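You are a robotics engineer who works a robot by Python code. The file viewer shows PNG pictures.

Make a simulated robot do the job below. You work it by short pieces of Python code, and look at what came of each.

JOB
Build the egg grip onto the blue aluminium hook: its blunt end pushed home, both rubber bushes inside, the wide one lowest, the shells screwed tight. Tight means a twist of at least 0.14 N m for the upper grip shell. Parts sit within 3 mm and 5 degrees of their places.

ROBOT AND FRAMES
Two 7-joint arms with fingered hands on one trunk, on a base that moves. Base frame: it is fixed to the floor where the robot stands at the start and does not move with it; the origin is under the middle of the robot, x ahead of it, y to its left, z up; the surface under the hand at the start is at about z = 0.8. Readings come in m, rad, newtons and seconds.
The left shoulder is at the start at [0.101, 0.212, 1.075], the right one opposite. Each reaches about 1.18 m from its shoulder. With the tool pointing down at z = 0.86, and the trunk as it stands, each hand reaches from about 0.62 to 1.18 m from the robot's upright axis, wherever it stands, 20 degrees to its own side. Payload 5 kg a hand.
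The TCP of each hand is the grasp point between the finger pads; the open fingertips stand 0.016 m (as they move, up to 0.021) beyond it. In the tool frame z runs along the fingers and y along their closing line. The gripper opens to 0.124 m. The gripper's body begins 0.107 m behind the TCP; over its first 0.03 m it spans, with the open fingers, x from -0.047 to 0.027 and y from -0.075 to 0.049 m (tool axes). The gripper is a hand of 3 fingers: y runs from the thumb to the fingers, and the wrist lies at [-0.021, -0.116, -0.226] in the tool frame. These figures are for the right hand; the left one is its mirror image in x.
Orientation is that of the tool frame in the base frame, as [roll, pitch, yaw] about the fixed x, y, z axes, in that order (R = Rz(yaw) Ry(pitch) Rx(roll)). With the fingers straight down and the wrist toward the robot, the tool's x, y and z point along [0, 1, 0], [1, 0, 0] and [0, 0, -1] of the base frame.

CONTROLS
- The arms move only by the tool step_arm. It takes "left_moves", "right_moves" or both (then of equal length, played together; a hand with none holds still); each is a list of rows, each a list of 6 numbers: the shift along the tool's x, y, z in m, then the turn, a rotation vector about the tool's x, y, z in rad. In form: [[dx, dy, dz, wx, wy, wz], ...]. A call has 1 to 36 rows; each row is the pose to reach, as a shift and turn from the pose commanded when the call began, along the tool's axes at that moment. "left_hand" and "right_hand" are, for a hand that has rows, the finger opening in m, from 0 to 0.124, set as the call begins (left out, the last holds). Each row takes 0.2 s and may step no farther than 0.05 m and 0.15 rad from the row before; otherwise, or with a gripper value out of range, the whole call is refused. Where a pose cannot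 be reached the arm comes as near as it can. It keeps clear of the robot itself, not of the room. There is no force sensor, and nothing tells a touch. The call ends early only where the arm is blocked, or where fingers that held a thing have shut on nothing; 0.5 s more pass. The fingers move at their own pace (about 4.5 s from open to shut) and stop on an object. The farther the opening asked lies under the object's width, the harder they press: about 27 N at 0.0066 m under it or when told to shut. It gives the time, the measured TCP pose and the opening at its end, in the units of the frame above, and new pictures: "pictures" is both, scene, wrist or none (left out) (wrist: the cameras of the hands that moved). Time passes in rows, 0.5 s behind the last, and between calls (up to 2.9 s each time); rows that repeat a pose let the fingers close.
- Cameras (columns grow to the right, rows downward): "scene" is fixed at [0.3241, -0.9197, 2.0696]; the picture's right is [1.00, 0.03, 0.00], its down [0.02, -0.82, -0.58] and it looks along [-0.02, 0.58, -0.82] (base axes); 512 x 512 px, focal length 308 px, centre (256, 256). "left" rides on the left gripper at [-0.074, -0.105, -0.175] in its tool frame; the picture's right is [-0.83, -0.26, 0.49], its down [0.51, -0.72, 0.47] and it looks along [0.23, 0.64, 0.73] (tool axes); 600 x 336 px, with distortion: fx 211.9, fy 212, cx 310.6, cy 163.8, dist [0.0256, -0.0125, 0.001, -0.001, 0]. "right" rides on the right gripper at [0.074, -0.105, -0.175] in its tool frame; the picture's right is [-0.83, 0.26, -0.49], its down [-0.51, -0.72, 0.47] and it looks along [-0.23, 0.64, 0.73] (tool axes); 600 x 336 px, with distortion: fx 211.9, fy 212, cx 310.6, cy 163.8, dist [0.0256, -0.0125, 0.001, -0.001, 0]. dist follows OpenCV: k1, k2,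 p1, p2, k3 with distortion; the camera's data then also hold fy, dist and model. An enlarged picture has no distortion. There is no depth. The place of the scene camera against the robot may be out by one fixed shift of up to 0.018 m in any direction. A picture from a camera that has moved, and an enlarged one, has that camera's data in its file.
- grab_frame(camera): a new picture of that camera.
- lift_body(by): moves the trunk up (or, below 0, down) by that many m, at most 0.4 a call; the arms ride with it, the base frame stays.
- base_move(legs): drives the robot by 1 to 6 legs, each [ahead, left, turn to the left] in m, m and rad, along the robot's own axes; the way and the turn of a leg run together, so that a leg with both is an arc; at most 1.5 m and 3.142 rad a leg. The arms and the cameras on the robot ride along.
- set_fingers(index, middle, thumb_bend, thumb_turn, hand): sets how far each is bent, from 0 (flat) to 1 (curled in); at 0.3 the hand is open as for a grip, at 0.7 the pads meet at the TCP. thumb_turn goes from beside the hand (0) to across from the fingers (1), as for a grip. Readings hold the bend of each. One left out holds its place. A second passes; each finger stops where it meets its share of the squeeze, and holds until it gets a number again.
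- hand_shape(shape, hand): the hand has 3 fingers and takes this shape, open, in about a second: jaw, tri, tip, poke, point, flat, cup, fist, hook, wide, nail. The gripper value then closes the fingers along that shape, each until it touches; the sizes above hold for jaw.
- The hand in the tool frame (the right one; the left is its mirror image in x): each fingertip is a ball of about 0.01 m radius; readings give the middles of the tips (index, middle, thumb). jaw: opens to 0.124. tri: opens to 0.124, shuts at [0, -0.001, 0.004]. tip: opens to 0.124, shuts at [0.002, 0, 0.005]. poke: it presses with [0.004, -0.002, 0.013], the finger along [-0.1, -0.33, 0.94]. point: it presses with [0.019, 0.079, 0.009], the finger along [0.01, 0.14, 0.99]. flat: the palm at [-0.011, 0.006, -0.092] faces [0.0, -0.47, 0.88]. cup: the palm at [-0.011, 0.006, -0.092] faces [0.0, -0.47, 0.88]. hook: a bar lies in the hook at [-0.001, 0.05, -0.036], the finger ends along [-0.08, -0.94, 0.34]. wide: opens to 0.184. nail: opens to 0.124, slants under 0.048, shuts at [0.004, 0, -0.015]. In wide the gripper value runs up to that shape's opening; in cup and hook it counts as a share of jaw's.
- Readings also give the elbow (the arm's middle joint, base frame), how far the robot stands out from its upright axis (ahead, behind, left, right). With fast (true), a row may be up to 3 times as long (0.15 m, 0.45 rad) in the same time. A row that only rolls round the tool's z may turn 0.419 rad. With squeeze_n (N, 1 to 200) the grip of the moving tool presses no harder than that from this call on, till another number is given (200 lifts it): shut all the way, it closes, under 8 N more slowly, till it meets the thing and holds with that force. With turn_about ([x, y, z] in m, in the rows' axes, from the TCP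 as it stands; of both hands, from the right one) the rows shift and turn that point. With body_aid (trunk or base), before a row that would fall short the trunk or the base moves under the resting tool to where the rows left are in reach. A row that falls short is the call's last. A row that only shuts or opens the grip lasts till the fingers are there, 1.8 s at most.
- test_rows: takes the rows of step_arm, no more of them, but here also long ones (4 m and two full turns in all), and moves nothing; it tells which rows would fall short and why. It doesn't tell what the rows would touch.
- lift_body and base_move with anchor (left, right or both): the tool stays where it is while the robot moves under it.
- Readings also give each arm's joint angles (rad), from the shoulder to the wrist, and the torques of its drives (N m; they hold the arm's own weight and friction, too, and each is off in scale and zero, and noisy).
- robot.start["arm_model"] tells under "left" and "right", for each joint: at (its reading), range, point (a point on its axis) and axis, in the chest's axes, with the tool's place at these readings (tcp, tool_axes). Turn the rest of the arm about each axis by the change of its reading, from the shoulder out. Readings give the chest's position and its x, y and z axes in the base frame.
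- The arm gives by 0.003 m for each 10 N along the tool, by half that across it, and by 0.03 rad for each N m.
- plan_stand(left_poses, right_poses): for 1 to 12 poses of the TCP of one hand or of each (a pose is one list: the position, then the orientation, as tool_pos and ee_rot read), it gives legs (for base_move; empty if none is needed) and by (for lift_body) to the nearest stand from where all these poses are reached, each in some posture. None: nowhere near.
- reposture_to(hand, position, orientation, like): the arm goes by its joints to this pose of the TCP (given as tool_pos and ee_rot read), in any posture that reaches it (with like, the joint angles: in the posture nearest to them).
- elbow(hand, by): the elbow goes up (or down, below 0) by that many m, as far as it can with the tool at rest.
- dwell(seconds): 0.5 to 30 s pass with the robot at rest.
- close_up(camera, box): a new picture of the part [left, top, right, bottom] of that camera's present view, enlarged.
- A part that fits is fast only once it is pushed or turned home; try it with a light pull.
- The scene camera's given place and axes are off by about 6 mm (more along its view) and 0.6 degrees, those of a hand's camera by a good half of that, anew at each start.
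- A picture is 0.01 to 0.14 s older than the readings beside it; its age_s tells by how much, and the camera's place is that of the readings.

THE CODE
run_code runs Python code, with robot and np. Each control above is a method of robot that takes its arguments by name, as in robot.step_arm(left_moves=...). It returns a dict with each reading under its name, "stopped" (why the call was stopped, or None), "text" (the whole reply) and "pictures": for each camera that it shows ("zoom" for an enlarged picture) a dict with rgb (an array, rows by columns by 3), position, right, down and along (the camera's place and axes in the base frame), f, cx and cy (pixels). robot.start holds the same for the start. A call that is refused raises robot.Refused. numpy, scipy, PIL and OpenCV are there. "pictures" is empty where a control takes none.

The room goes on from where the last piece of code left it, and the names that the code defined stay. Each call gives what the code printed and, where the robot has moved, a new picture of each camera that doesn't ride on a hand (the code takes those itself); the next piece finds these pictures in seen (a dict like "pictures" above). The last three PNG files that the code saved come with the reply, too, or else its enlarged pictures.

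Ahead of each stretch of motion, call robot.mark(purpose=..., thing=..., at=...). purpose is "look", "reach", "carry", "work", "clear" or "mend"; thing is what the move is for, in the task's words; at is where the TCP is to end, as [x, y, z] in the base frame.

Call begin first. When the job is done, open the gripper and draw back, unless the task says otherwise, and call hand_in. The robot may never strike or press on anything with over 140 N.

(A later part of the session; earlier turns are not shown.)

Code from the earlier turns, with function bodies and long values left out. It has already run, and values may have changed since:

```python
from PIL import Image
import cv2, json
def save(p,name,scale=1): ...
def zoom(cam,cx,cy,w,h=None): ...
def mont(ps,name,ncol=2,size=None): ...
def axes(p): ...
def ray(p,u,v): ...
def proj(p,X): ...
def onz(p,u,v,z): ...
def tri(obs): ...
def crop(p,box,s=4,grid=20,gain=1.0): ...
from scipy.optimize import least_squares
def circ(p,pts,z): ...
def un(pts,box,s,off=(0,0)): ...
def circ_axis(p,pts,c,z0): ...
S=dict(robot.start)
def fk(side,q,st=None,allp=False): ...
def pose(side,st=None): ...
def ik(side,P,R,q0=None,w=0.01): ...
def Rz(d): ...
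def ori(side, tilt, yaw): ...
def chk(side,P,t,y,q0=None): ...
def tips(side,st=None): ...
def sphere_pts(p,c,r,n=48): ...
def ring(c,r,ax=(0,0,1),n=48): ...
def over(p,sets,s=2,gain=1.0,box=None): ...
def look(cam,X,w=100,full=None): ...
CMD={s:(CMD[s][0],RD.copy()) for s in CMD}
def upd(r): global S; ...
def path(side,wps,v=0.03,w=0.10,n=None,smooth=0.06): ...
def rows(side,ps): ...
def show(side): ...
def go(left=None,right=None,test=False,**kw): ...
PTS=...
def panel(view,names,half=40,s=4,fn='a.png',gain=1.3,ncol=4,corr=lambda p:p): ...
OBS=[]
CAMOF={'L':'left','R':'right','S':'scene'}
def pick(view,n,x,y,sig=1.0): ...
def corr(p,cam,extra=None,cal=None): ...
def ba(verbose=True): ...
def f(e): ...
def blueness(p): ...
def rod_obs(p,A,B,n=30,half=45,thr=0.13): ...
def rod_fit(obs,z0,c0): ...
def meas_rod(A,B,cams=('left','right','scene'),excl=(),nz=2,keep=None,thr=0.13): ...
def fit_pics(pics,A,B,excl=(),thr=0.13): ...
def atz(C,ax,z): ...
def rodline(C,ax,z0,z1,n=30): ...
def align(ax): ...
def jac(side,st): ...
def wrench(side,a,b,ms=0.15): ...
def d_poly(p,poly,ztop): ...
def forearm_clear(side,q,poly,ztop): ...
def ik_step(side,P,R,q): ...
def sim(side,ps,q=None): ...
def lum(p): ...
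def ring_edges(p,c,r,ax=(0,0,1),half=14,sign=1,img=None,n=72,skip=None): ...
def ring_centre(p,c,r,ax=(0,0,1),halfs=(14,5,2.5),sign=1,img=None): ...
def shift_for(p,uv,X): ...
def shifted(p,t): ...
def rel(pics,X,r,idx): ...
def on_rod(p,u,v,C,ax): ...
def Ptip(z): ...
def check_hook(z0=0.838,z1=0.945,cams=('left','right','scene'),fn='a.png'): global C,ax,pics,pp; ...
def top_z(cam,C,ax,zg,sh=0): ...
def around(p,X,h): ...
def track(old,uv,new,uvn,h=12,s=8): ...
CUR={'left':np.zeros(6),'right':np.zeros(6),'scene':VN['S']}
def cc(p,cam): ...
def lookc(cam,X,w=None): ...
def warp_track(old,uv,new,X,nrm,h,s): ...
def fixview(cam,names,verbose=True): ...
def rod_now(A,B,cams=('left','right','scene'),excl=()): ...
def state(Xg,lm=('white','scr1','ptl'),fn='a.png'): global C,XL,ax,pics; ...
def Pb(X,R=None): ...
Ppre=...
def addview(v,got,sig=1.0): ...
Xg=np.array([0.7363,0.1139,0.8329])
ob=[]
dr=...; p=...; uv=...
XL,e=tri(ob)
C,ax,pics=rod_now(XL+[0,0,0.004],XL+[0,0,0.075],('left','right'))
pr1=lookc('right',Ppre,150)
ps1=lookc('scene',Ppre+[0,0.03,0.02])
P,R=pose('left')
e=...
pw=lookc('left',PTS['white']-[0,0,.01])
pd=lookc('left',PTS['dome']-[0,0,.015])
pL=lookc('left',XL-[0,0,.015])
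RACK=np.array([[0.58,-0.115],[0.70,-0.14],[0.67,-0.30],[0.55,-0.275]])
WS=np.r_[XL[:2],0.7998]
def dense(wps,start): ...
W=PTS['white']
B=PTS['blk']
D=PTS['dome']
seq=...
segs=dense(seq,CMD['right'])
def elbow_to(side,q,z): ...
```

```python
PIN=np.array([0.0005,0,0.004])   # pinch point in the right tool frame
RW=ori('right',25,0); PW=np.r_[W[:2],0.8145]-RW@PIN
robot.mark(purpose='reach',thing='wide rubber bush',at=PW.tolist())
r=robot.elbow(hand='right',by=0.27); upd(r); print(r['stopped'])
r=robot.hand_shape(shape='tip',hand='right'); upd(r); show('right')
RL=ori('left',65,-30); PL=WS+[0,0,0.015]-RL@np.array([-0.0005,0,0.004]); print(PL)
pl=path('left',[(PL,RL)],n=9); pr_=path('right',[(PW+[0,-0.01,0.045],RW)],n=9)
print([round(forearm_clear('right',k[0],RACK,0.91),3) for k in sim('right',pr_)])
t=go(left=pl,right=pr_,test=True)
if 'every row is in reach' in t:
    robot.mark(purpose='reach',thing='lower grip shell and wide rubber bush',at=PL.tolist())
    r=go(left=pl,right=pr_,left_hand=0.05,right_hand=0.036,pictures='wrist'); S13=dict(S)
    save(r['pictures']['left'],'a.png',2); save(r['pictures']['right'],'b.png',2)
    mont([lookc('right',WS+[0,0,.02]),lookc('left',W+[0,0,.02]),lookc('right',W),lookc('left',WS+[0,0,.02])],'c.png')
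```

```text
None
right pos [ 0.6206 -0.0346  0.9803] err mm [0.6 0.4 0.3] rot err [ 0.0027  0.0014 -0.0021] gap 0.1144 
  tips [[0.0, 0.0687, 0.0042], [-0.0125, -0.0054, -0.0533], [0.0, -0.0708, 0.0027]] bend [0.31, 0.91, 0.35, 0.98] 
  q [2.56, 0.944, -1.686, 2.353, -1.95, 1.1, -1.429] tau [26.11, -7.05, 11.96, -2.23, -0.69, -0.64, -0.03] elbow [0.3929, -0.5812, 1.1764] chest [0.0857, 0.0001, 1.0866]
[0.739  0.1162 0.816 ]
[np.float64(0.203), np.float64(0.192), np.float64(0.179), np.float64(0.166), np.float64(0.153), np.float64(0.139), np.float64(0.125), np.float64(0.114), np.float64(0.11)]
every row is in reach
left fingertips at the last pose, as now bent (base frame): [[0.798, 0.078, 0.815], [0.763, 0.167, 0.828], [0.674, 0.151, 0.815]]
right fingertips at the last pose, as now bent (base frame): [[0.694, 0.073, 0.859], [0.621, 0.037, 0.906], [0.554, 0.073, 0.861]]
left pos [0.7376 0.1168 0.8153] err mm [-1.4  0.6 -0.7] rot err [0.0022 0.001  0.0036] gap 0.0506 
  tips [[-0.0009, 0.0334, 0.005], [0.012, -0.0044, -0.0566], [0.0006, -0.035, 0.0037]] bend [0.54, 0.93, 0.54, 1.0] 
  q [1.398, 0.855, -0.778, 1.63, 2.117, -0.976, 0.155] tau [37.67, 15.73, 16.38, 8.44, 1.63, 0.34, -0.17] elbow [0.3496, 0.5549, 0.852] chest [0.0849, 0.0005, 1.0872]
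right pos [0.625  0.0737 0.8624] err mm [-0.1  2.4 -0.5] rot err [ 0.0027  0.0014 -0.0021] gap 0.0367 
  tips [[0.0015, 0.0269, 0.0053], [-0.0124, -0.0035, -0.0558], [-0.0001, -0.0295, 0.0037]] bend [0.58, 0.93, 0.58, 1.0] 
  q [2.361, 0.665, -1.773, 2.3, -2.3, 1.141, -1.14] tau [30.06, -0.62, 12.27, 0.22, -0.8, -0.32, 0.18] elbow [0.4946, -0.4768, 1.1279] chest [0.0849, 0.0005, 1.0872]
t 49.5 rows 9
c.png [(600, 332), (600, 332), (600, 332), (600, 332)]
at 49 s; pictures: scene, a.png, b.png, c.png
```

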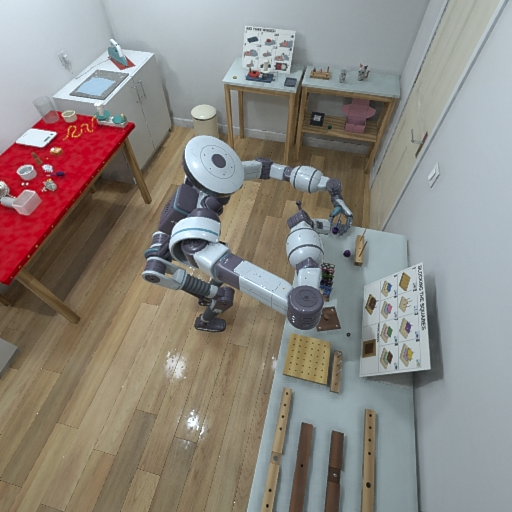

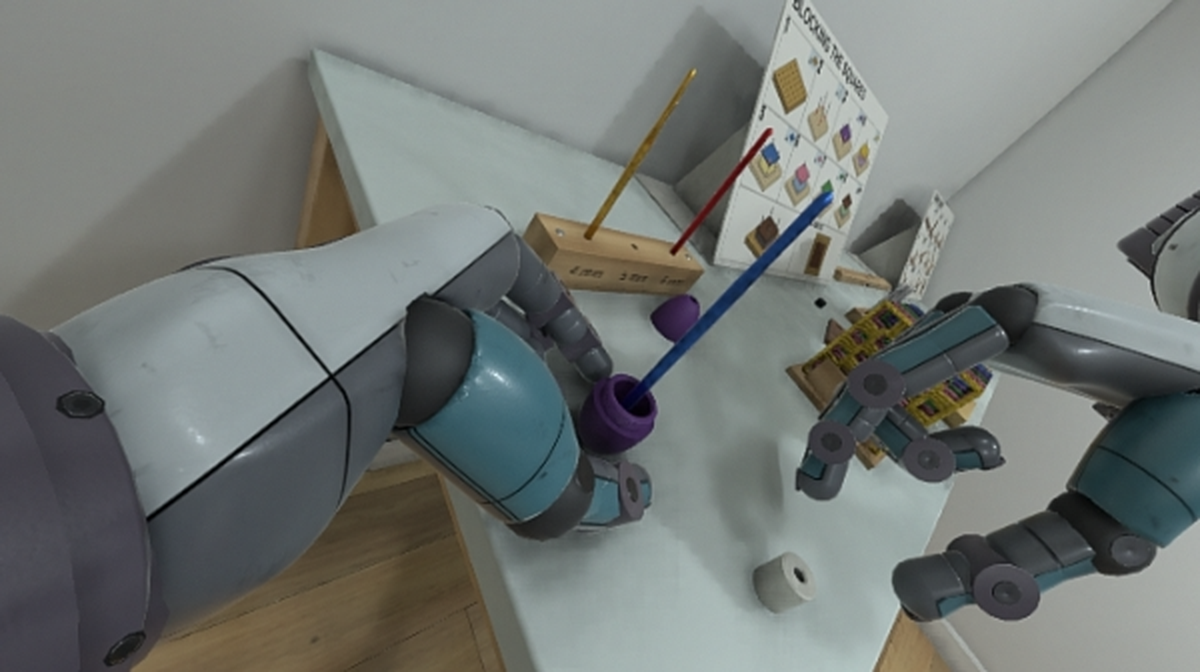

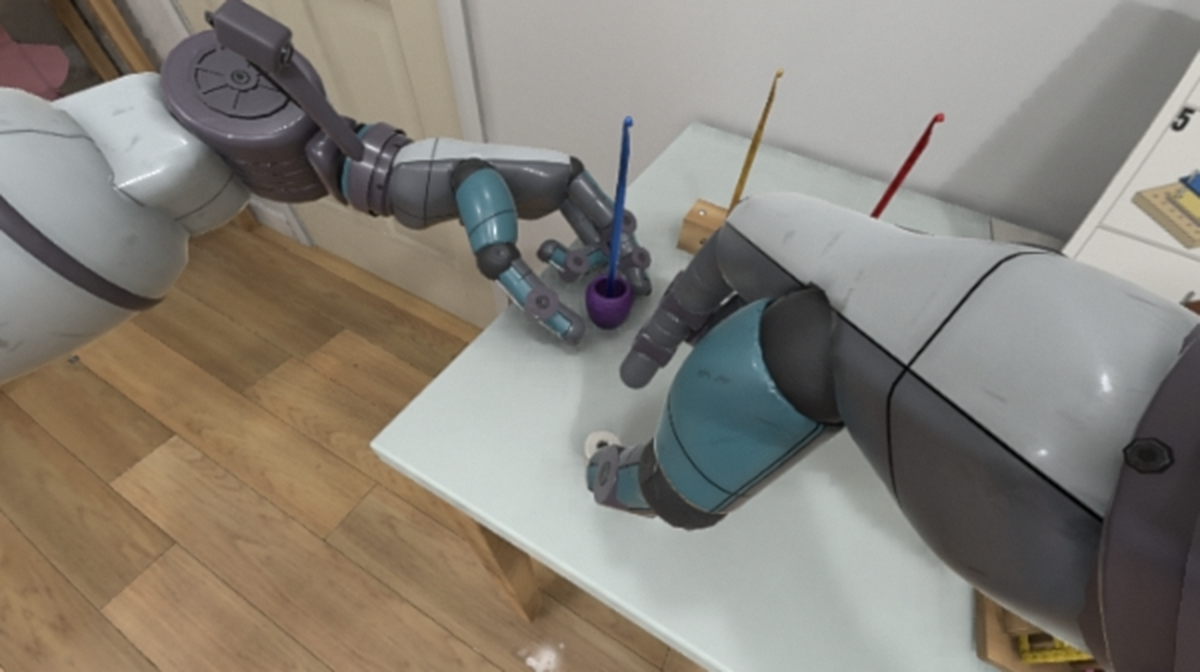

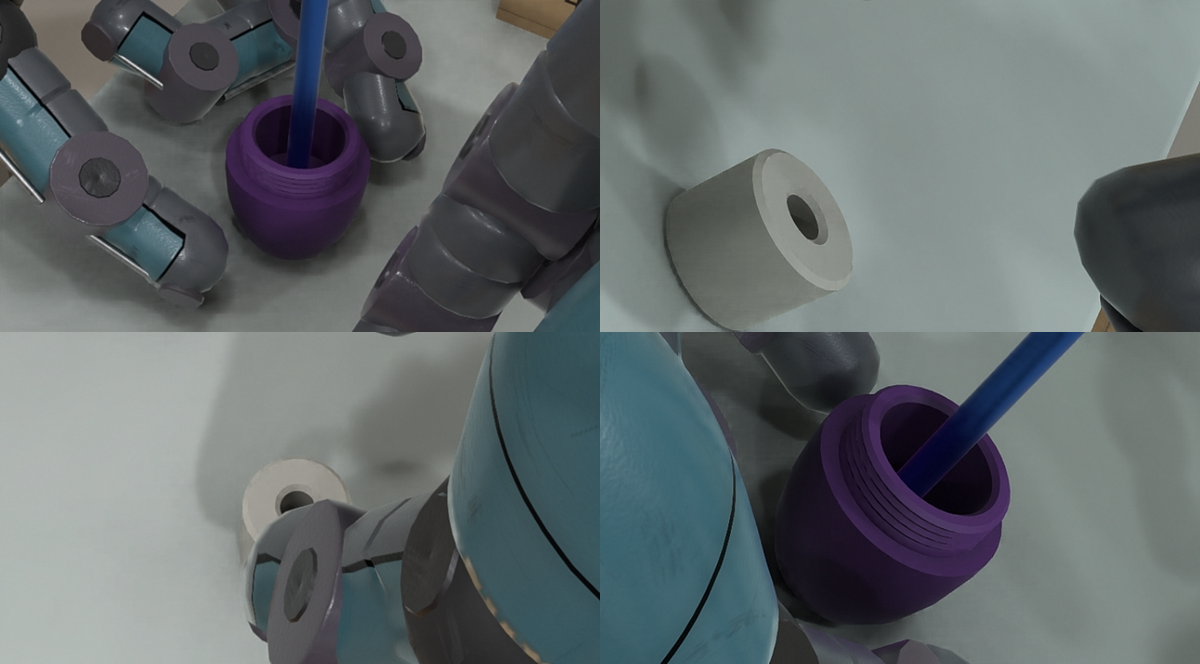

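```python
gl=fixview('left',['ptl','pbl','scr1','scr2','white','blk']); gr=fixview('right',['scr1','pbl','white'])
def ball_fit(p,c,r0,half=14):
    # centre of a fingertip from its outline on the side away from the finger
    return sphere_pts(p,c,r0,36)
TL=tips('left'); TR=tips('right')
a=lookc('right',WS+[0,0,.015]); b=lookc('left',TR[0]); c=lookc('left',TR[2]); d=lookc('right',(TR[0]+TR[2])/2)
mont([over(a,[sphere_pts(a,TL[0],.0085,30),sphere_pts(a,TL[2],.01,30),ring(XL,.011,n=20)],2,1.3,(130,60,450,320)),
over(b,[sphere_pts(b,TR[0],.0085,30)],2,1.3,(140,40,460,300)),over(c,[sphere_pts(c,TR[2],.01,30)],2,1.3,(140,40,460,300)),over(d,[sphere_pts(d,TR[0],.0085,30),sphere_pts(d,TR[2],.01,30),ring(W,.0105,n=24)],2,1.3,(140,0,460,332))],'a.png')
P,R=pose('left'); print('shell in left tool',R.T@(WS+[0,0,.015]-P))
```

```text
left pbl [4. 0.] 0.91
  left scr1 [ 4.8 -0.5] 0.66
  left scr2 [5.8 0.8] 0.77
  left white [9.8 1.5] 0.94
  left blk [5.  1.2] 0.99
left 3 view fix [-0.9  0.4  0.4  1.3 -1.7  0.2] res [ 0.5  0.4 -0.2  0.1 -0.4 -0.6]
  right scr1 [-2.   4.8] 0.69
  right pbl [11.8 -2.2] 0.33
  right white [-2.   9.2] 0.65
right 0 view fix [0. 0. 0. 0. 0. 0.] res []
a.png [(640, 520), (640, 520), (640, 520), (640, 664)]
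shell in left tool [-0.0011  0.0015  0.0035]
at 49 s; pictures: a.png
```

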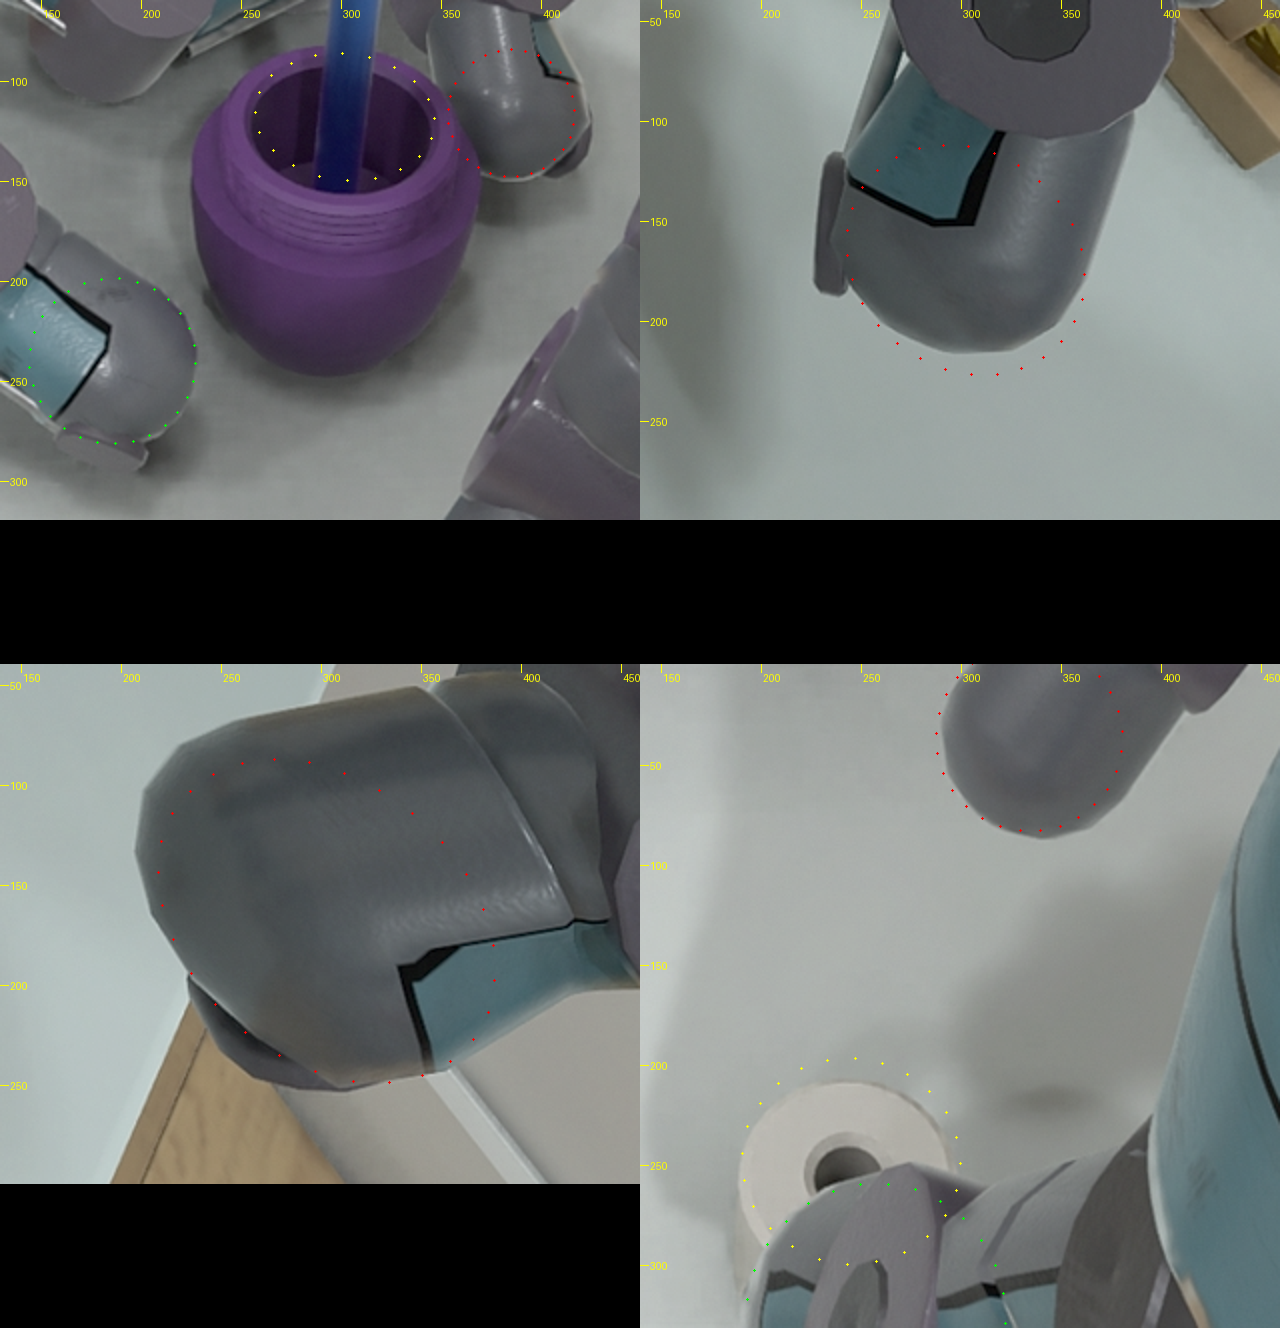

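```python
addview('L13',gl)
PTS['ws']=XL.copy()
for cam,v in(('left','L13'),('right','R13')):
    raw=look(cam,XL); uv,dr,e=ring_centre(corr(raw,cam),XL,0.011,halfs=(16,5,2)); print(cam,dr,e); OBS.append((v,cam,raw,'ws',uv[0],uv[1],0.7))
    for n in('scr1',):
        raw=look(cam,PTS[n]); p=corr(raw,cam); a_=np.asarray(p['rgb']).astype(float); img=cv2.GaussianBlur((a_[...,0]-a_[...,2])/(a_.sum(2)+20),(0,0),0.8)
        uv,dr,e=ring_centre(p,PTS[n],0.0034,halfs=(10,4,2),img=img); print(cam,n,uv-proj(p,PTS[n])[0],dr,e); OBS.append((v,cam,raw,n,uv[0],uv[1],1.0))
raw=look('right',W); p=corr(raw,'right'); uv=proj(p,W)[0]+[-2,11]; OBS.append(('R13','right',raw,'white',uv[0],uv[1],1.5))
ba()
W=PTS['white']; XL=PTS['ws'].copy(); WS=np.r_[XL[:2],XL[2]-0.0327]
```

```text
left 0.1410793751977372 0.16142533091065514
left scr1 [5.8067 0.4951] 0.8107082288955747 0.3849034795405435
right 0.13494907919285584 0.11380733081614411
right scr1 [-3.2561  5.1715] 0.438539939074188 0.39870087751752187
cost 30.411757051352776
left [ 5.5 -0.9  0.   4.  -1.3  1.6] +- [0.6 0.5 0.6 1.2 1.6 1.1]
right [-1.7  1.9  3.4 -4.4  0.1 -5.9] +- [0.5 0.8 0.8 2.1 1.5 1.1]
scene [ 18.   -0.3  -8.  -15.    5.1   3.7] +- [3.3 3.6 2.3 2.3 2.2 2. ]
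L0 [ 0.04  0.   -0.23 -0.17  0.31 -0.32]
L1 [-0.12 -0.24  0.02  0.91 -0.18  0.16]
L13 [-0.28  0.02  0.13  0.32 -0.91 -0.2 ]
L3 [-0.03  0.23  0.12 -0.45 -0.34  0.24]
L4 [ 0.2   0.48 -0.06 -1.69  0.66  0.06]
R0 [ 0.17  0.04 -0.   -0.05  0.67 -0.31]
R13 [ 0.12 -0.61  0.06  0.95  0.46  0.29]
R3 [-0.43  0.05 -0.04 -0.2  -1.76 -0.13]
S [ 0.01 -0.   -0.   -0.08  0.03  0.02]
blk [ 0.7263 -0.4468  0.8121] +- [0.8 0.8 0.9]
btop [ 0.8405 -0.0097  0.9544] +- [0.6 0.4 0.5]
dome [ 0.7802 -0.0258  0.8327] +- [0.6 0.5 0.6]
low [0.9838 0.0461 0.8325] +- [0.8 0.5 0.8]
pbl [ 0.8362 -0.2083  0.8055] +- [0.7 0.7 0.7]
ptl [ 0.9827 -0.2405  1.0661] +- [0.7 0.6 0.5]
rtop [ 0.8301 -0.0581  0.9544] +- [0.6 0.5 0.5]
scr1 [0.8567 0.0625 0.8341] +- [0.6 0.5 0.6]
scr2 [ 0.8251 -0.0822  0.8342] +- [0.6 0.5 0.6]
white [0.6238 0.0835 0.8212] +- [0.6 0.4 0.7]
ws [0.7361 0.1129 0.8328] +- [0.6 0.4 0.6]
ytop [0.8516 0.0392 0.9544] +- [0.7 0.5 0.5]
big [('R13', 'white', array([-0.8, -2. ])), ('L0', 'tip', array([ 3.9, -7.4])), ('L0', 'tip', array([ 0.9, -4.5])), ('R0', 'tip', array([-0.9,  3.5])), ('R0', 'tip', array([2.3, 5.7]))]
at 49 s; pictures: 431_zoom.png, 433_zoom.png, 435_zoom.png
```

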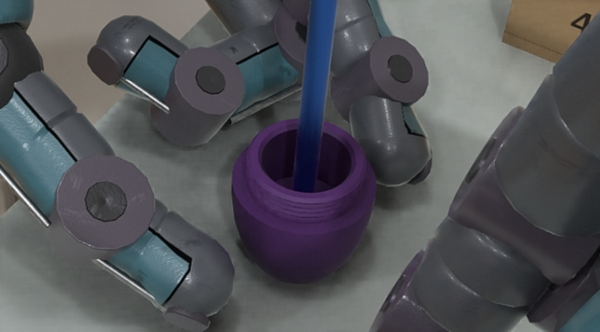

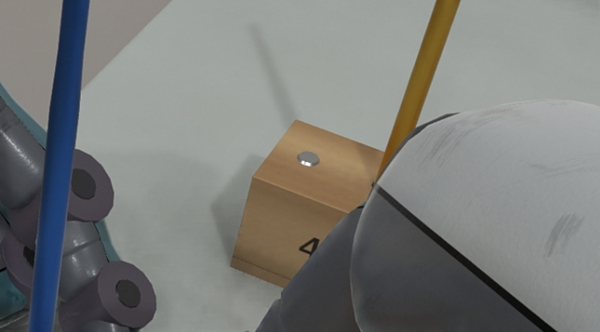

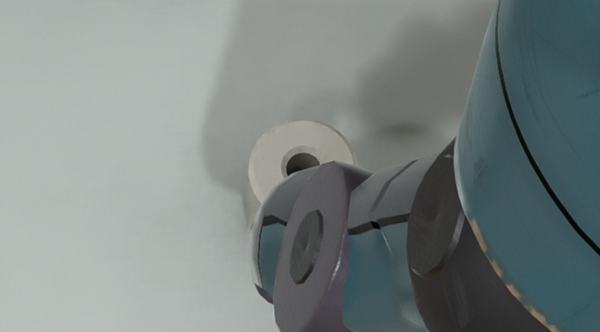

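```python
PW=np.r_[W[:2],0.815]-RW@np.array([0.0005,-0.001,0.004])
robot.mark(purpose='reach',thing='wide rubber bush',at=PW.tolist())
pr_=path('right',[(PW+[0,-0.001,0],RW)],n=5)
r=go(left=[CMD['left']],right=pr_,left_hand=0.0,squeeze_n=10); S14=dict(S)
fixview('left',['pbl','scr2','blk','scr1'])
TR=tips('right'); P,R=pose('right'); print('mid tips - bush axis',((TR[0]+TR[2])/2-W)*1000,(TR[0]-TR[2])*1000)
b=lookc('left',W-[0,0,.005],130); d=lookc('right',W); a=lookc('left',XL-[0,0,.01]); c=lookc('right',XL-[0,0,.01])
mont([over(b,[sphere_pts(b,TR[0],.0085,30),sphere_pts(b,TR[2],.01,30),ring(W,.0105,n=24)],1,1.3),over(d,[sphere_pts(d,TR[0],.0085,30),sphere_pts(d,TR[2],.01,30),ring(W,.0105,n=24)],1,1.3),over(a,[ring(XL,.011,n=20)],1,1.3),over(c,[ring(XL,.011,n=20)],1,1.3)],'a.png')
```

```text
left pos [0.7378 0.117  0.8154] err mm [-1.2  0.8 -0.6] rot err [0.0022 0.001  0.0036] gap 0.0306 
  tips [[-0.0027, 0.0255, 0.0052], [0.012, -0.0044, -0.0566], [-0.0008, -0.0251, 0.0039]] bend [0.58, 0.93, 0.6, 1.0] 
  q [1.398, 0.855, -0.778, 1.628, 2.117, -0.976, 0.155] tau [36.71, 15.51, 16.73, 8.01, 1.59, 0.36, -0.19] elbow [0.349, 0.5548, 0.8526] chest [0.0849, 0.0005, 1.0872]
right pos [0.6262 0.0818 0.8172] err mm [ 1.4  1.4 -1.2] rot err [ 0.0027  0.0014 -0.0021] gap 0.0367 
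  tips [[0.0015, 0.0269, 0.0053], [-0.0124, -0.0035, -0.0558], [-0.0001, -0.0295, 0.0037]] bend [0.58, 0.93, 0.58, 1.0] 
  q [2.279, 0.639, -1.801, 2.283, -2.41, 1.141, -1.108] tau [30.65, 0.25, 12.08, 1.6, -0.94, -0.28, 0.01] elbow [0.5058, -0.4692, 1.0956] chest [0.0849, 0.0005, 1.0872]
t 50.9 rows 5
  left pbl [1.8 0.2] 0.98
  left scr2 [3.  0.8] 0.79
  left blk [2.5 1.2] 0.99
  left scr1 [2.5 0.5] 0.99
left 3 view fix [-0.2 -0.   0.1  0.4 -1.2 -0.7] res [ 0.3  0.4 -0.3 -0.4 -0.1 -0.1]
mid tips - bush axis [ 1.1487  0.8517 -7.7886] [56.4032  2.0088 -0.8495]
a.png [(600, 332), (600, 332), (600, 332), (600, 332)]
at 51 s; pictures: scene, a.png
```

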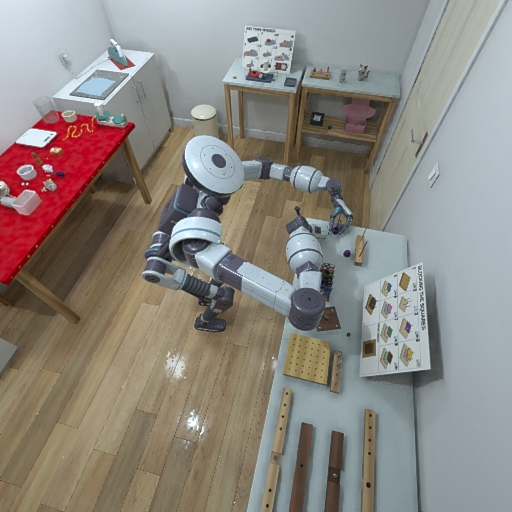

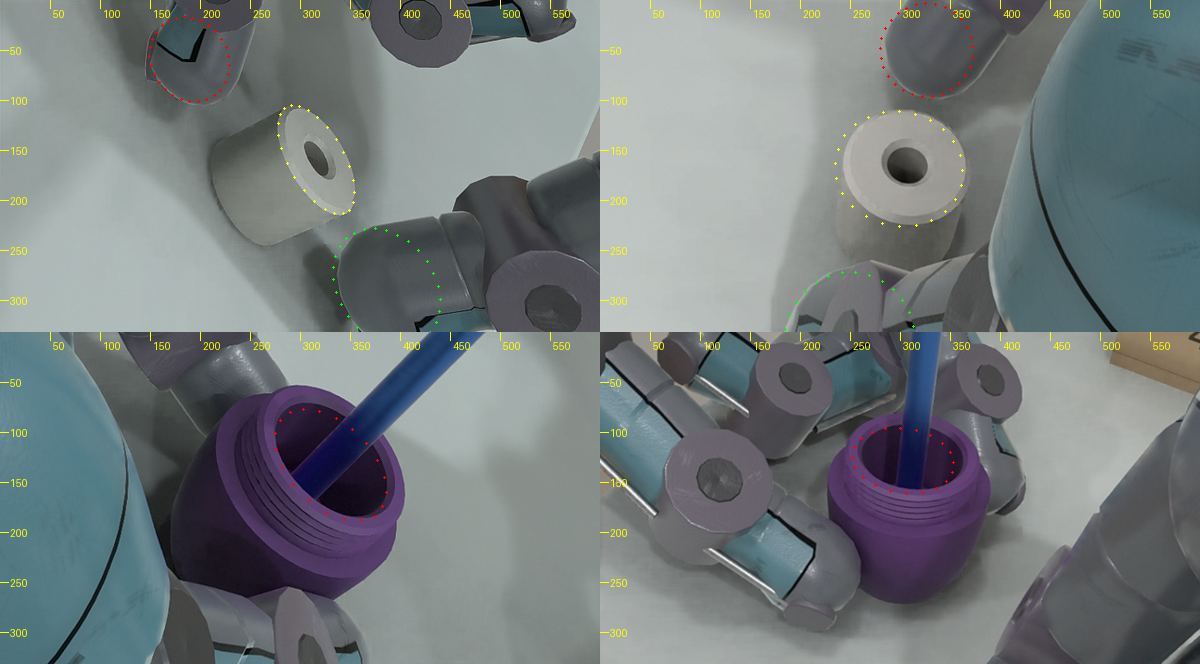

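```python
Pc,Rc=CMD['right']
r=go(right=[(Pc+[-0.0005,-0.0015,0.001],Rc)]*4,right_hand=0.0,squeeze_n=6); S15=dict(S)
def bush_pose(Xg,rb,cams=('left','right'),ax=(0,0,1),h0=16):
    ob=[]
    for cam in cams:
        p=lookc(cam,Xg); uv,dr,e=ring_centre(p,Xg,rb,ax,halfs=(h0,5,2)); ob.append((p,*uv)); print(cam,round(dr,2),round(e,2),end=' ')
    X,e=tri(ob); print(X,e); return X,ob
Xb,ob=bush_pose(W,0.0034,h0=12)
mont([over(o[0],[ring(Xb,.0034,n=16),ring(Xb,.0105,n=24),ring(Xb-[0,0,.020],.0105,n=24)],1,1.3) for o in ob],'a.png')
```

```text
right pos [0.6239 0.0808 0.82  ] err mm [-0.4  1.9  0.6] rot err [ 0.0027  0.0014 -0.0021] gap 0.0209 
  tips [[0.002, 0.0198, 0.0047], [-0.013, -0.0045, -0.0574], [-0.0001, -0.0188, 0.0025]] bend [0.64, 0.94, 0.64, 1.0] 
  q [2.3, 0.639, -1.815, 2.286, -2.405, 1.134, -1.096] tau [30.1, -1.92, 12.55, 0.29, -0.92, -0.28, 0.16] elbow [0.5066, -0.4698, 1.0989] chest [0.086, -0.0006, 1.0859]
t 52.2 rows 4
left -0.55 0.14 right -0.5 0.01 [0.6242 0.0824 0.8212] [0.04, 0.04]
a.png [(600, 332), (600, 332)]
at 52 s; pictures: scene, a.png
```

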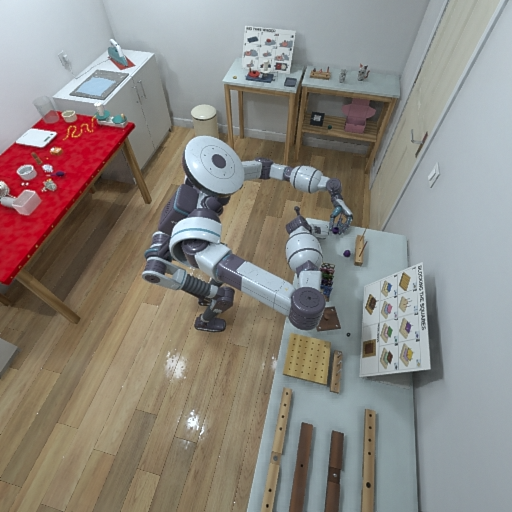

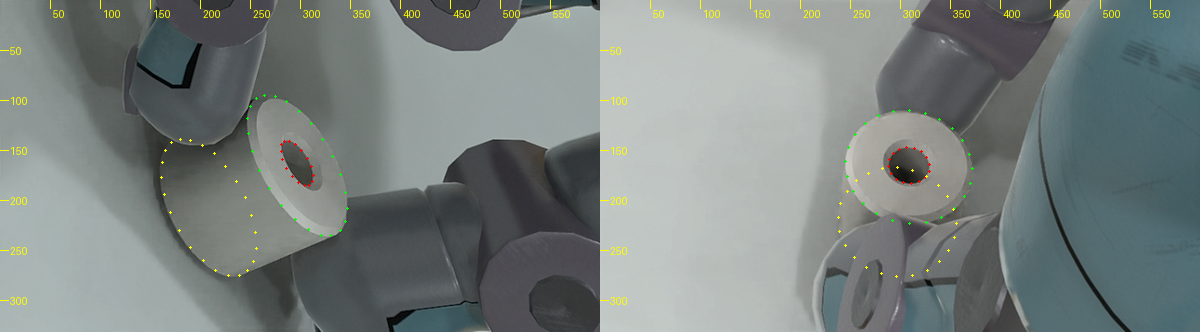

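```python
XL,ob=bush_pose(XL,0.011)
C,ax,pics=rod_now(XL+[0,0,0.004],XL+[0,0,0.075],('left','right')); HT=atz(C,ax,XL[2]+0.1215); print('hook top',HT)
Pc,Rc=CMD['right']; Pm,Rm=pose('right'); bt=Rm.T@(Xb-[0,0,0.0212]-Pm)   # bush underside in the tool frame
RW2=ori('right',25,10); Pov=HT+[0,0,0.008]-RW2@bt
pr_=path('right',[(Pc+[0.003,0,0.03],Rc),(np.array([0.675,0.097,0.99]),RW2),(Pov+[-0.012,-0.003,0.008],RW2),(Pov,RW2)],v=0.025,smooth=0.05)
print(np.array([p+R@bt for p,R in pr_]))
t=go(right=pr_,test=True)
if 'every row is in reach' in t:
    robot.mark(purpose='carry',thing='wide rubber bush',at=Pov.tolist())
    r=go(right=pr_,pictures='wrist'); S16=dict(S)
    save(r['pictures']['right'],'b.png',2)
    fixview('left',['pbl','scr2','blk','scr1','ptl']); fixview('right',['scr1','scr2','dome','pbl','ptl'])
    P,R=pose('right'); Xu=P+R@bt
    sets=[[HT],ring(Xu+[0,0,.001],.0105,n=24),ring(Xu+[0,0,.021],.0105,n=24)]
    a=lookc('left',Xu); b=lookc('right',Xu); c=lookc('scene',Xu)
    mont([over(a,sets,2,1.2,(130,10,470,320)),over(b,sets,2,1.2,(130,10,470,320)),over(c,sets,6,1.2,around(c,Xu,50))],'a.png')
```

```text
left -0.13 0.38 right -0.16 0.16 [0.7376 0.1118 0.8332] [0.38, 0.38]
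left 40; left 39; right 44; right 43; 
rod [0.7379 0.1121 0.8727] [0.004  0.0032 1.    ] sd 0.02
hook top [0.7383 0.1124 0.9547]
[[0.625  0.0804 0.8033]
 [0.6263 0.0805 0.815 ]
 [0.6298 0.0814 0.8341]
 [0.6362 0.0837 0.855 ]
 [0.6432 0.0864 0.8756]
 [0.6502 0.0891 0.8963]
 [0.6572 0.0918 0.917 ]
 [0.6642 0.0944 0.9377]
 [0.6718 0.0972 0.9574]
 [0.6855 0.1007 0.9687]
 [0.706  0.1051 0.9702]
 [0.7246 0.1092 0.9682]
 [0.7349 0.1116 0.9643]
 [0.7383 0.1124 0.9627]]
every row is in reach
right fingertips at the last pose, as now bent (base frame): [[0.757, 0.118, 0.979], [0.741, 0.075, 1.03], [0.72, 0.109, 0.98]]
right pos [0.7387 0.1103 0.9815] err mm [ 0.5 -0.5 -1.2] rot err [0.0002 0.0024 0.0008] gap 0.0197 
  tips [[0.0023, 0.0178, 0.0046], [-0.014, -0.0035, -0.0714], [-0.0001, -0.0188, 0.0025]] bend [0.64, 1.0, 0.64, 1.0] 
  q [2.491, 0.576, -1.686, 1.925, -1.868, 0.949, -1.653] tau [34.88, -0.15, 14.05, -2.04, -0.53, -0.95, 0.09] elbow [0.5066, -0.4422, 1.1908] chest [0.0857, 0.001, 1.0875]
t 55.3 rows 14
  left pbl [1.5 0.2] 0.98
  left scr2 [2.8 0.5] 0.75
  left blk [2.2 1.2] 1.0
  left scr1 [2.  0.2] 1.0
left 3 view fix [-0.1  0.   0.1  0.4 -1.1 -0.8] res [ 0.3  0.3 -0.3 -0.4 -0.1 -0. ]
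  right scr1 [-11.5  -1.8] 0.39
  right scr2 [2.8 7. ] 0.74
  right dome [2.5 7.5] 0.92
  right pbl [-10.5 -16. ] 0.39
right 1 view fix [-0.1 -0.6  0.4  2.3 -0.7 -0.5] res [-0.  -0.1]
a.png [(680, 620), (680, 620), (600, 600)]
at 55 s; pictures: scene, b.png, a.png
```

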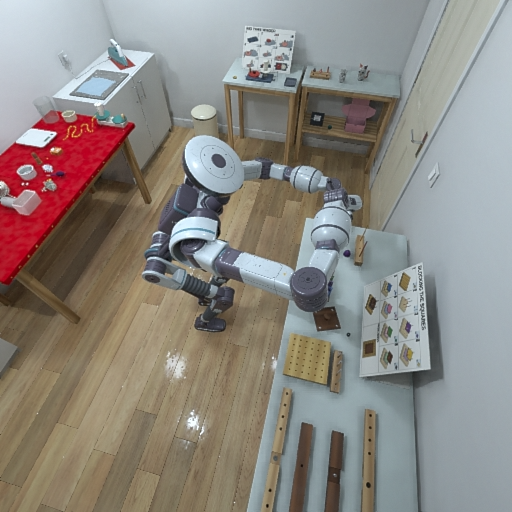

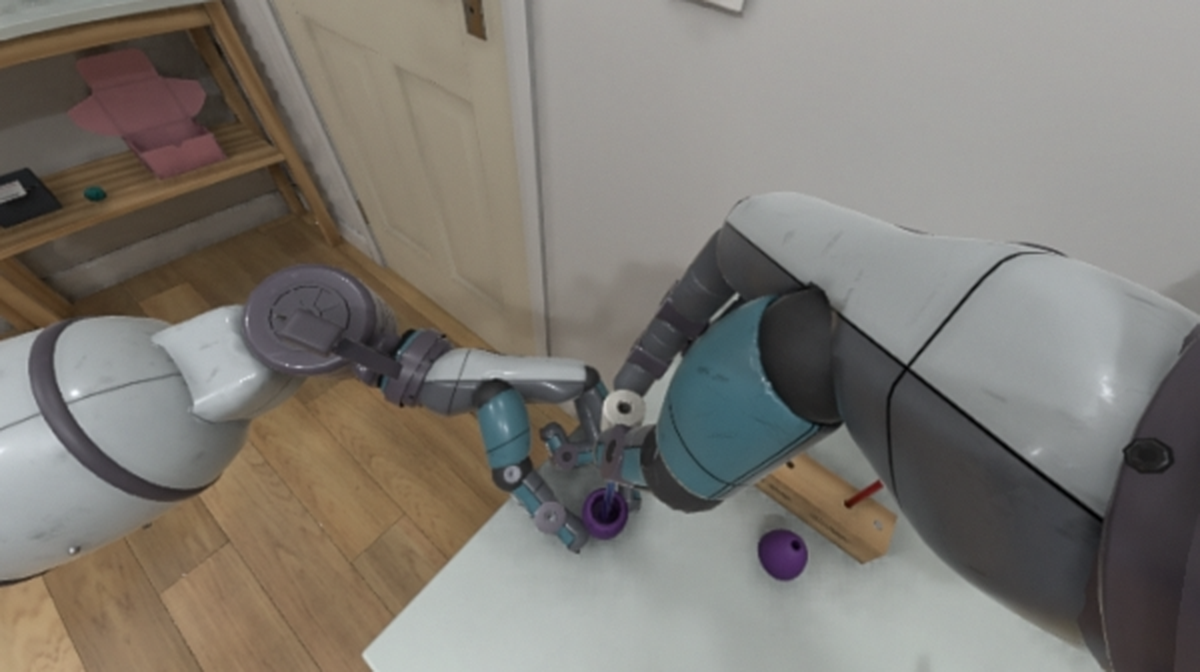

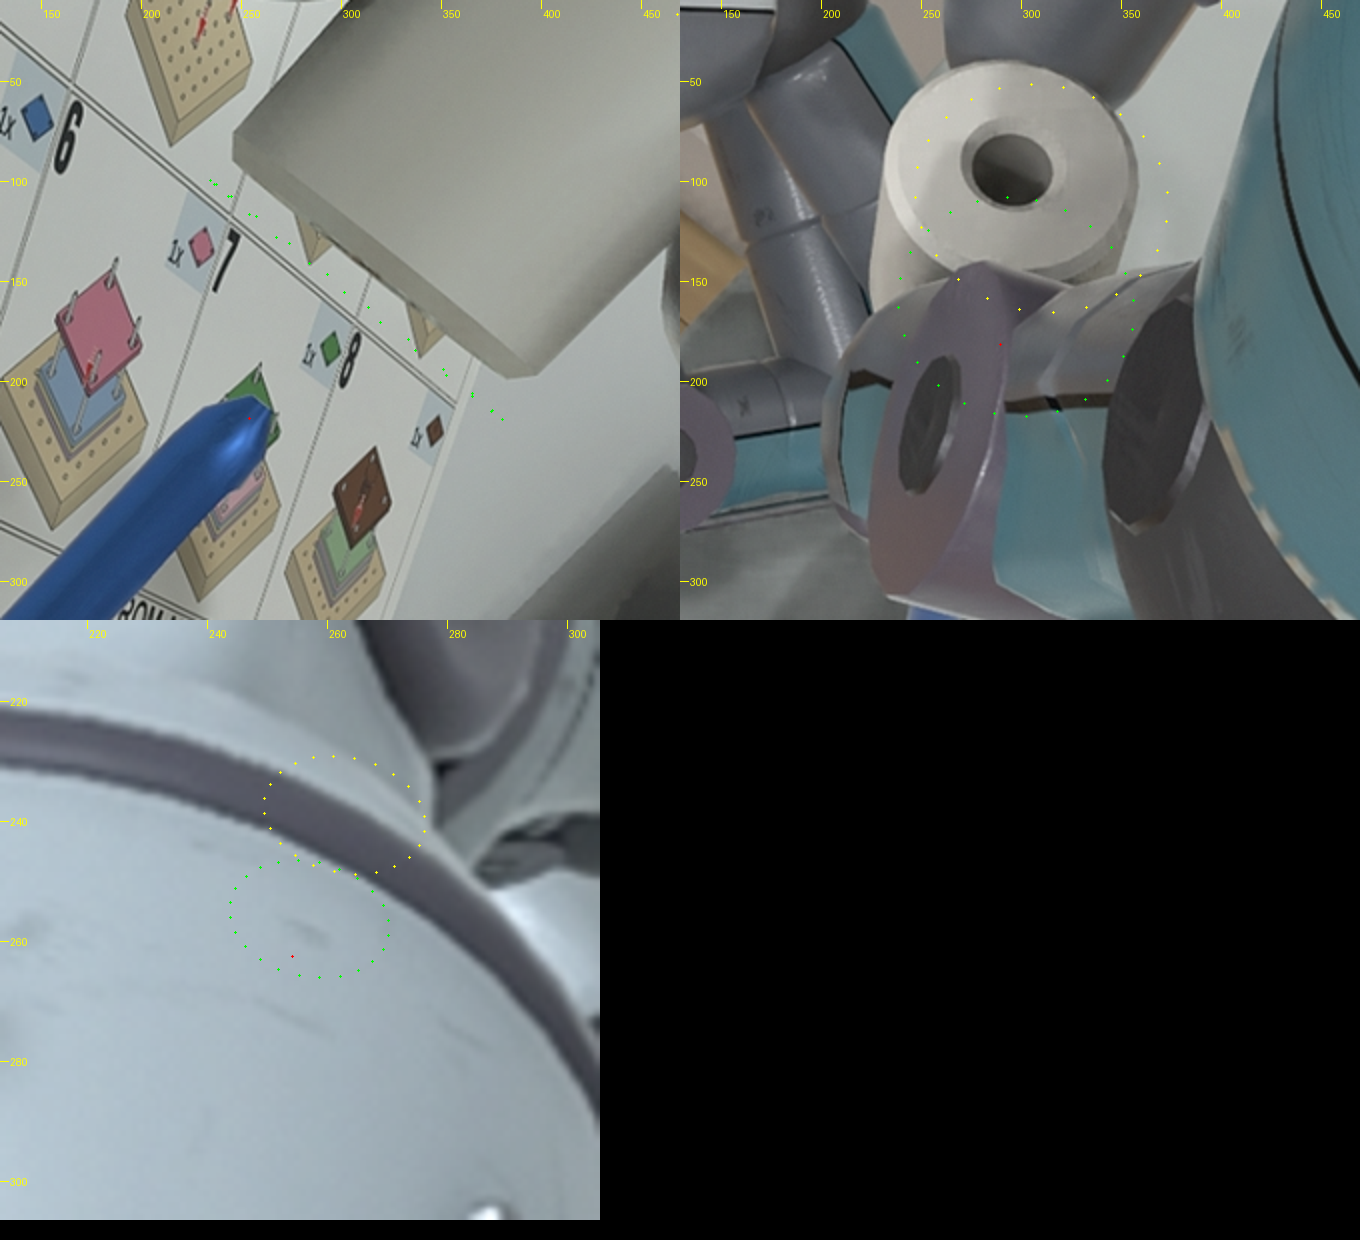

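```python
def fixview2(cam,names,extra):
    got=fixview(cam,names,False)
    for X,r_ in extra:
        raw=look(cam,X); p=cc(raw,cam); uv,dr,e=ring_centre(p,X,r_,halfs=(8,4,2)); print('  ring',uv-proj(p,X)[0],round(dr,2),round(e,2)); got.append((raw,X,uv,''))
    f=lambda e:np.r_[np.concatenate([(proj(corr(p,cam,e),X)[0]-uv)/0.7 for p,X,uv,n in got]),e/np.r_[[.0007]*3,[.002]*3]]
    s=least_squares(f,np.zeros(6),x_scale=1e-3,loss='soft_l1',f_scale=2); CUR[cam]=s.x; print(cam,len(got),'view fix',np.round(s.x*1000,1),'res',np.round(s.fun[:-6]*.7,1))
p=lookc('left',XL); uv,dr,e=ring_centre(p,XL,0.011,halfs=(12,4,2)); print('rim by left',onz(p,*uv,0.8328),dr,e)
XL,ob=bush_pose(XL,0.011,h0=8)
Xb0=Xu+[0,0.002,0.012]
a=lookc('left',Xb0,120); b=lookc('right',Xb0); hl=lookc('left',HT-[0,0,.02]); hr=lookc('right',XL+[0,0,.03])
mont([crop(a,(130,0,470,332),3,20,1.2),crop(b,(210,60,390,260),4,20,1.0)],'a.png')
mont([over(hl,[rodline(C,ax,0.9,0.955,12)],1),over(hr,[rodline(C,ax,0.833,0.955,25),ring(XL,.011,n=20)],1)],'b.png')
```

```text
rim by left [0.738  0.111  0.8328] 0.3361266146311023 0.28068209505769753
left 0.41 0.26 right 0.05 0.16 [0.7376 0.1126 0.8339] [0.16, 0.16]
a.png [(1020, 996), (720, 800)]
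b.png [(600, 332), (600, 332)]
at 55 s; pictures: b.png
```

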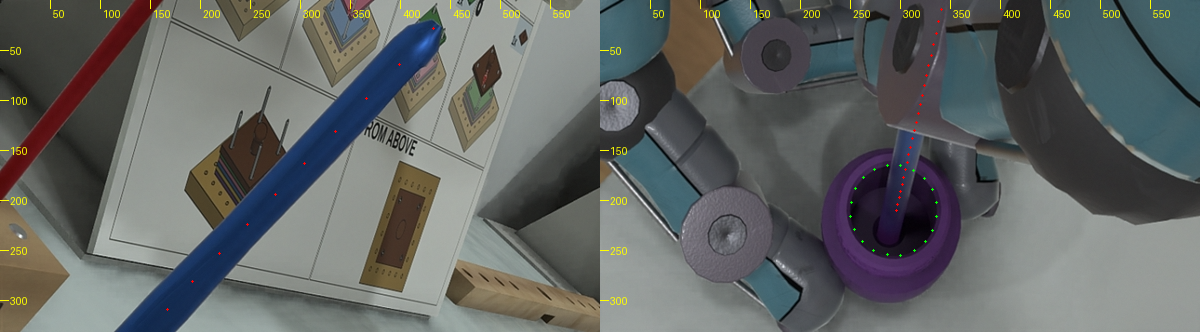

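```python
Image.fromarray(crop(a,(130,0,470,332),3,20,1.2)).save('a.png'); Image.fromarray(crop(b,(210,60,390,260),4,20,1.0)).save('b.png')
```

```text
at 55 s; pictures: a.png, b.png
```

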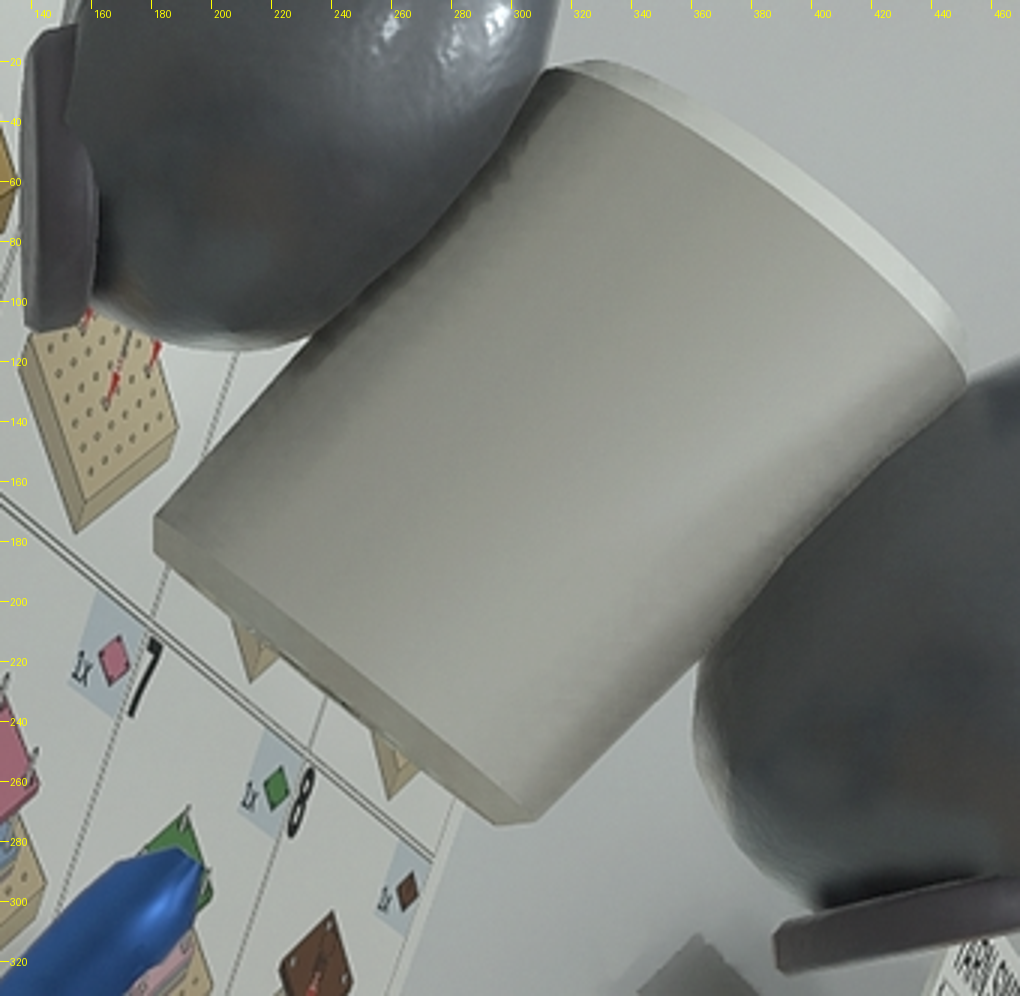

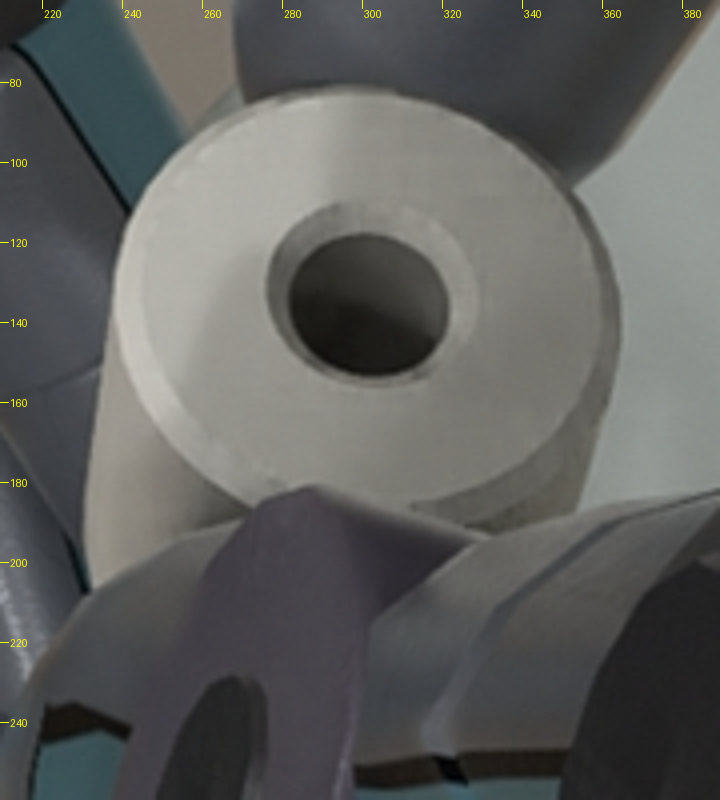

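```python
def fit_rev(items,O0,dims0,sd,ax0=(0,0)):
    """items: (pic, kind, pts, fn(dims)->(h,r)); kind 'c' circle or 's' side line. O is the axis point at h=0."""
    RY=[[ray(p,u,v) for u,v in pts] for p,k,pts,fn in items]
    def f(x):
        O=x[:3]; a_=np.array([x[3],x[4],1]); a_/=np.linalg.norm(a_); res=[]
        for (p,k,pts,fn),rs in zip(items,RY):
            h,r_=fn(x[5:])
            if k=='s':
                for o,d in rs: n=np.cross(d,a_); res.append(abs((O-o)@n)/np.linalg.norm(n)-r_)
            elif k=='p':
                for o,d in rs: res+=list(np.cross(O+h*a_-o,d))
            elif k=='o':   # outline of a convex solid with profile arrays h,r
                Q=np.concatenate([ring(O+hh*a_,rr,a_,90) for hh,rr in zip(h,r_)]); U=proj(p,Q)
                from scipy.spatial import ConvexHull
                E=ConvexHull(U).equations; sc=((O-p['position'])@p['along'])/p['f']
                res+=list((np.array(pts)@E[:,:2].T+E[:,2]).max(1)*sc)
            else:
                Q=ring(O+h*a_,r_,a_,180)
                for o,d in rs:
                    V=Q-o; V=V-np.outer(V@d,d); E=np.roll(V,-1,0)-V; t=np.clip(-(V*E).sum(1)/(E*E).sum(1),0,1); res.append(np.linalg.norm(V+t[:,None]*E,axis=1).min())
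        return np.r_[np.array(res)/1e-4,(x[5:]-dims0)/sd,(x[3:5]-ax0)/0.2]
    s=least_squares(f,np.r_[O0,ax0,dims0],x_scale=np.r_[[1e-3]*3,.03,.03,[1e-3]*len(dims0)],loss='soft_l1',f_scale=2); x=s.x
    a_=np.array([x[3],x[4],1]); a_/=np.linalg.norm(a_)
    print('O',x[:3],'axis',a_,'dims',x[5:]*1000,'rms mm',round(float(np.std(s.fun))*.1,3)); return x[:3],a_,x[5:]
A_=lambda pts:un(pts,(130,0),3); B_=lambda pts:un(pts,(210,60),4)
items=[(a,'s',A_([(160,507),(230,428),(305,342),(545,812),(620,738),(695,663)]),lambda d:(0,d[0])),
 (a,'c',A_([(156,513),(260,596),(400,708),(537,819)]),lambda d:(0.001,d[0])),
 (a,'c',A_([(545,72),(660,108),(790,200),(900,302),(967,383)]),lambda d:(d[1]-0.001,d[0])),
 (b,'s',B_([(105,340),(86,500),(605,400),(582,495)]),lambda d:(0,d[0])),
 (b,'c',B_([(113,300),(150,178),(350,87),(590,215),(621,320),(170,450)]),lambda d:(d[1]-0.001,d[0])),
 (b,'p',B_([(369.5,304)]),lambda d:(d[1]-0.001,0))]
O,ab,dm=fit_rev(items,Xu+[0,0.002,0.001],np.array([0.0105,0.022]),np.array([.0003,.0005]))
print('bore mouth - hook',(O-atz(C,ax,O[2]))*1000,'above head',(O[2]-0.956)*1000)
p=lookc('left',XL); uv,dr,e=ring_centre(p,XL,0.011,halfs=(8,4,2))
C1,ax1=fit_pics([('left',hl),('left',lookc('left',XL+[0,0,.03])),('right',hr)],XL+[0,0,.002],XL+[0,0,.11]); print(atz(C1,ax1,0.956),atz(C,ax,0.956))
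```

```text
O [0.7388 0.1149 0.9639] axis [-0.0143 -0.0007  0.9999] dims [10.5372 21.9561] rms mm 0.125
bore mouth - hook [0.5337 2.5106 0.    ] above head 7.878031101969607
left 17; left 31; right 4; 
rod [0.738  0.1128 0.8899] [ 0.0063 -0.0025  1.    ] sd 0.03
[0.7384 0.1126 0.956 ] [0.7383 0.1124 0.956 ]
at 55 s; pictures: 503_zoom.png, 505_zoom.png
```

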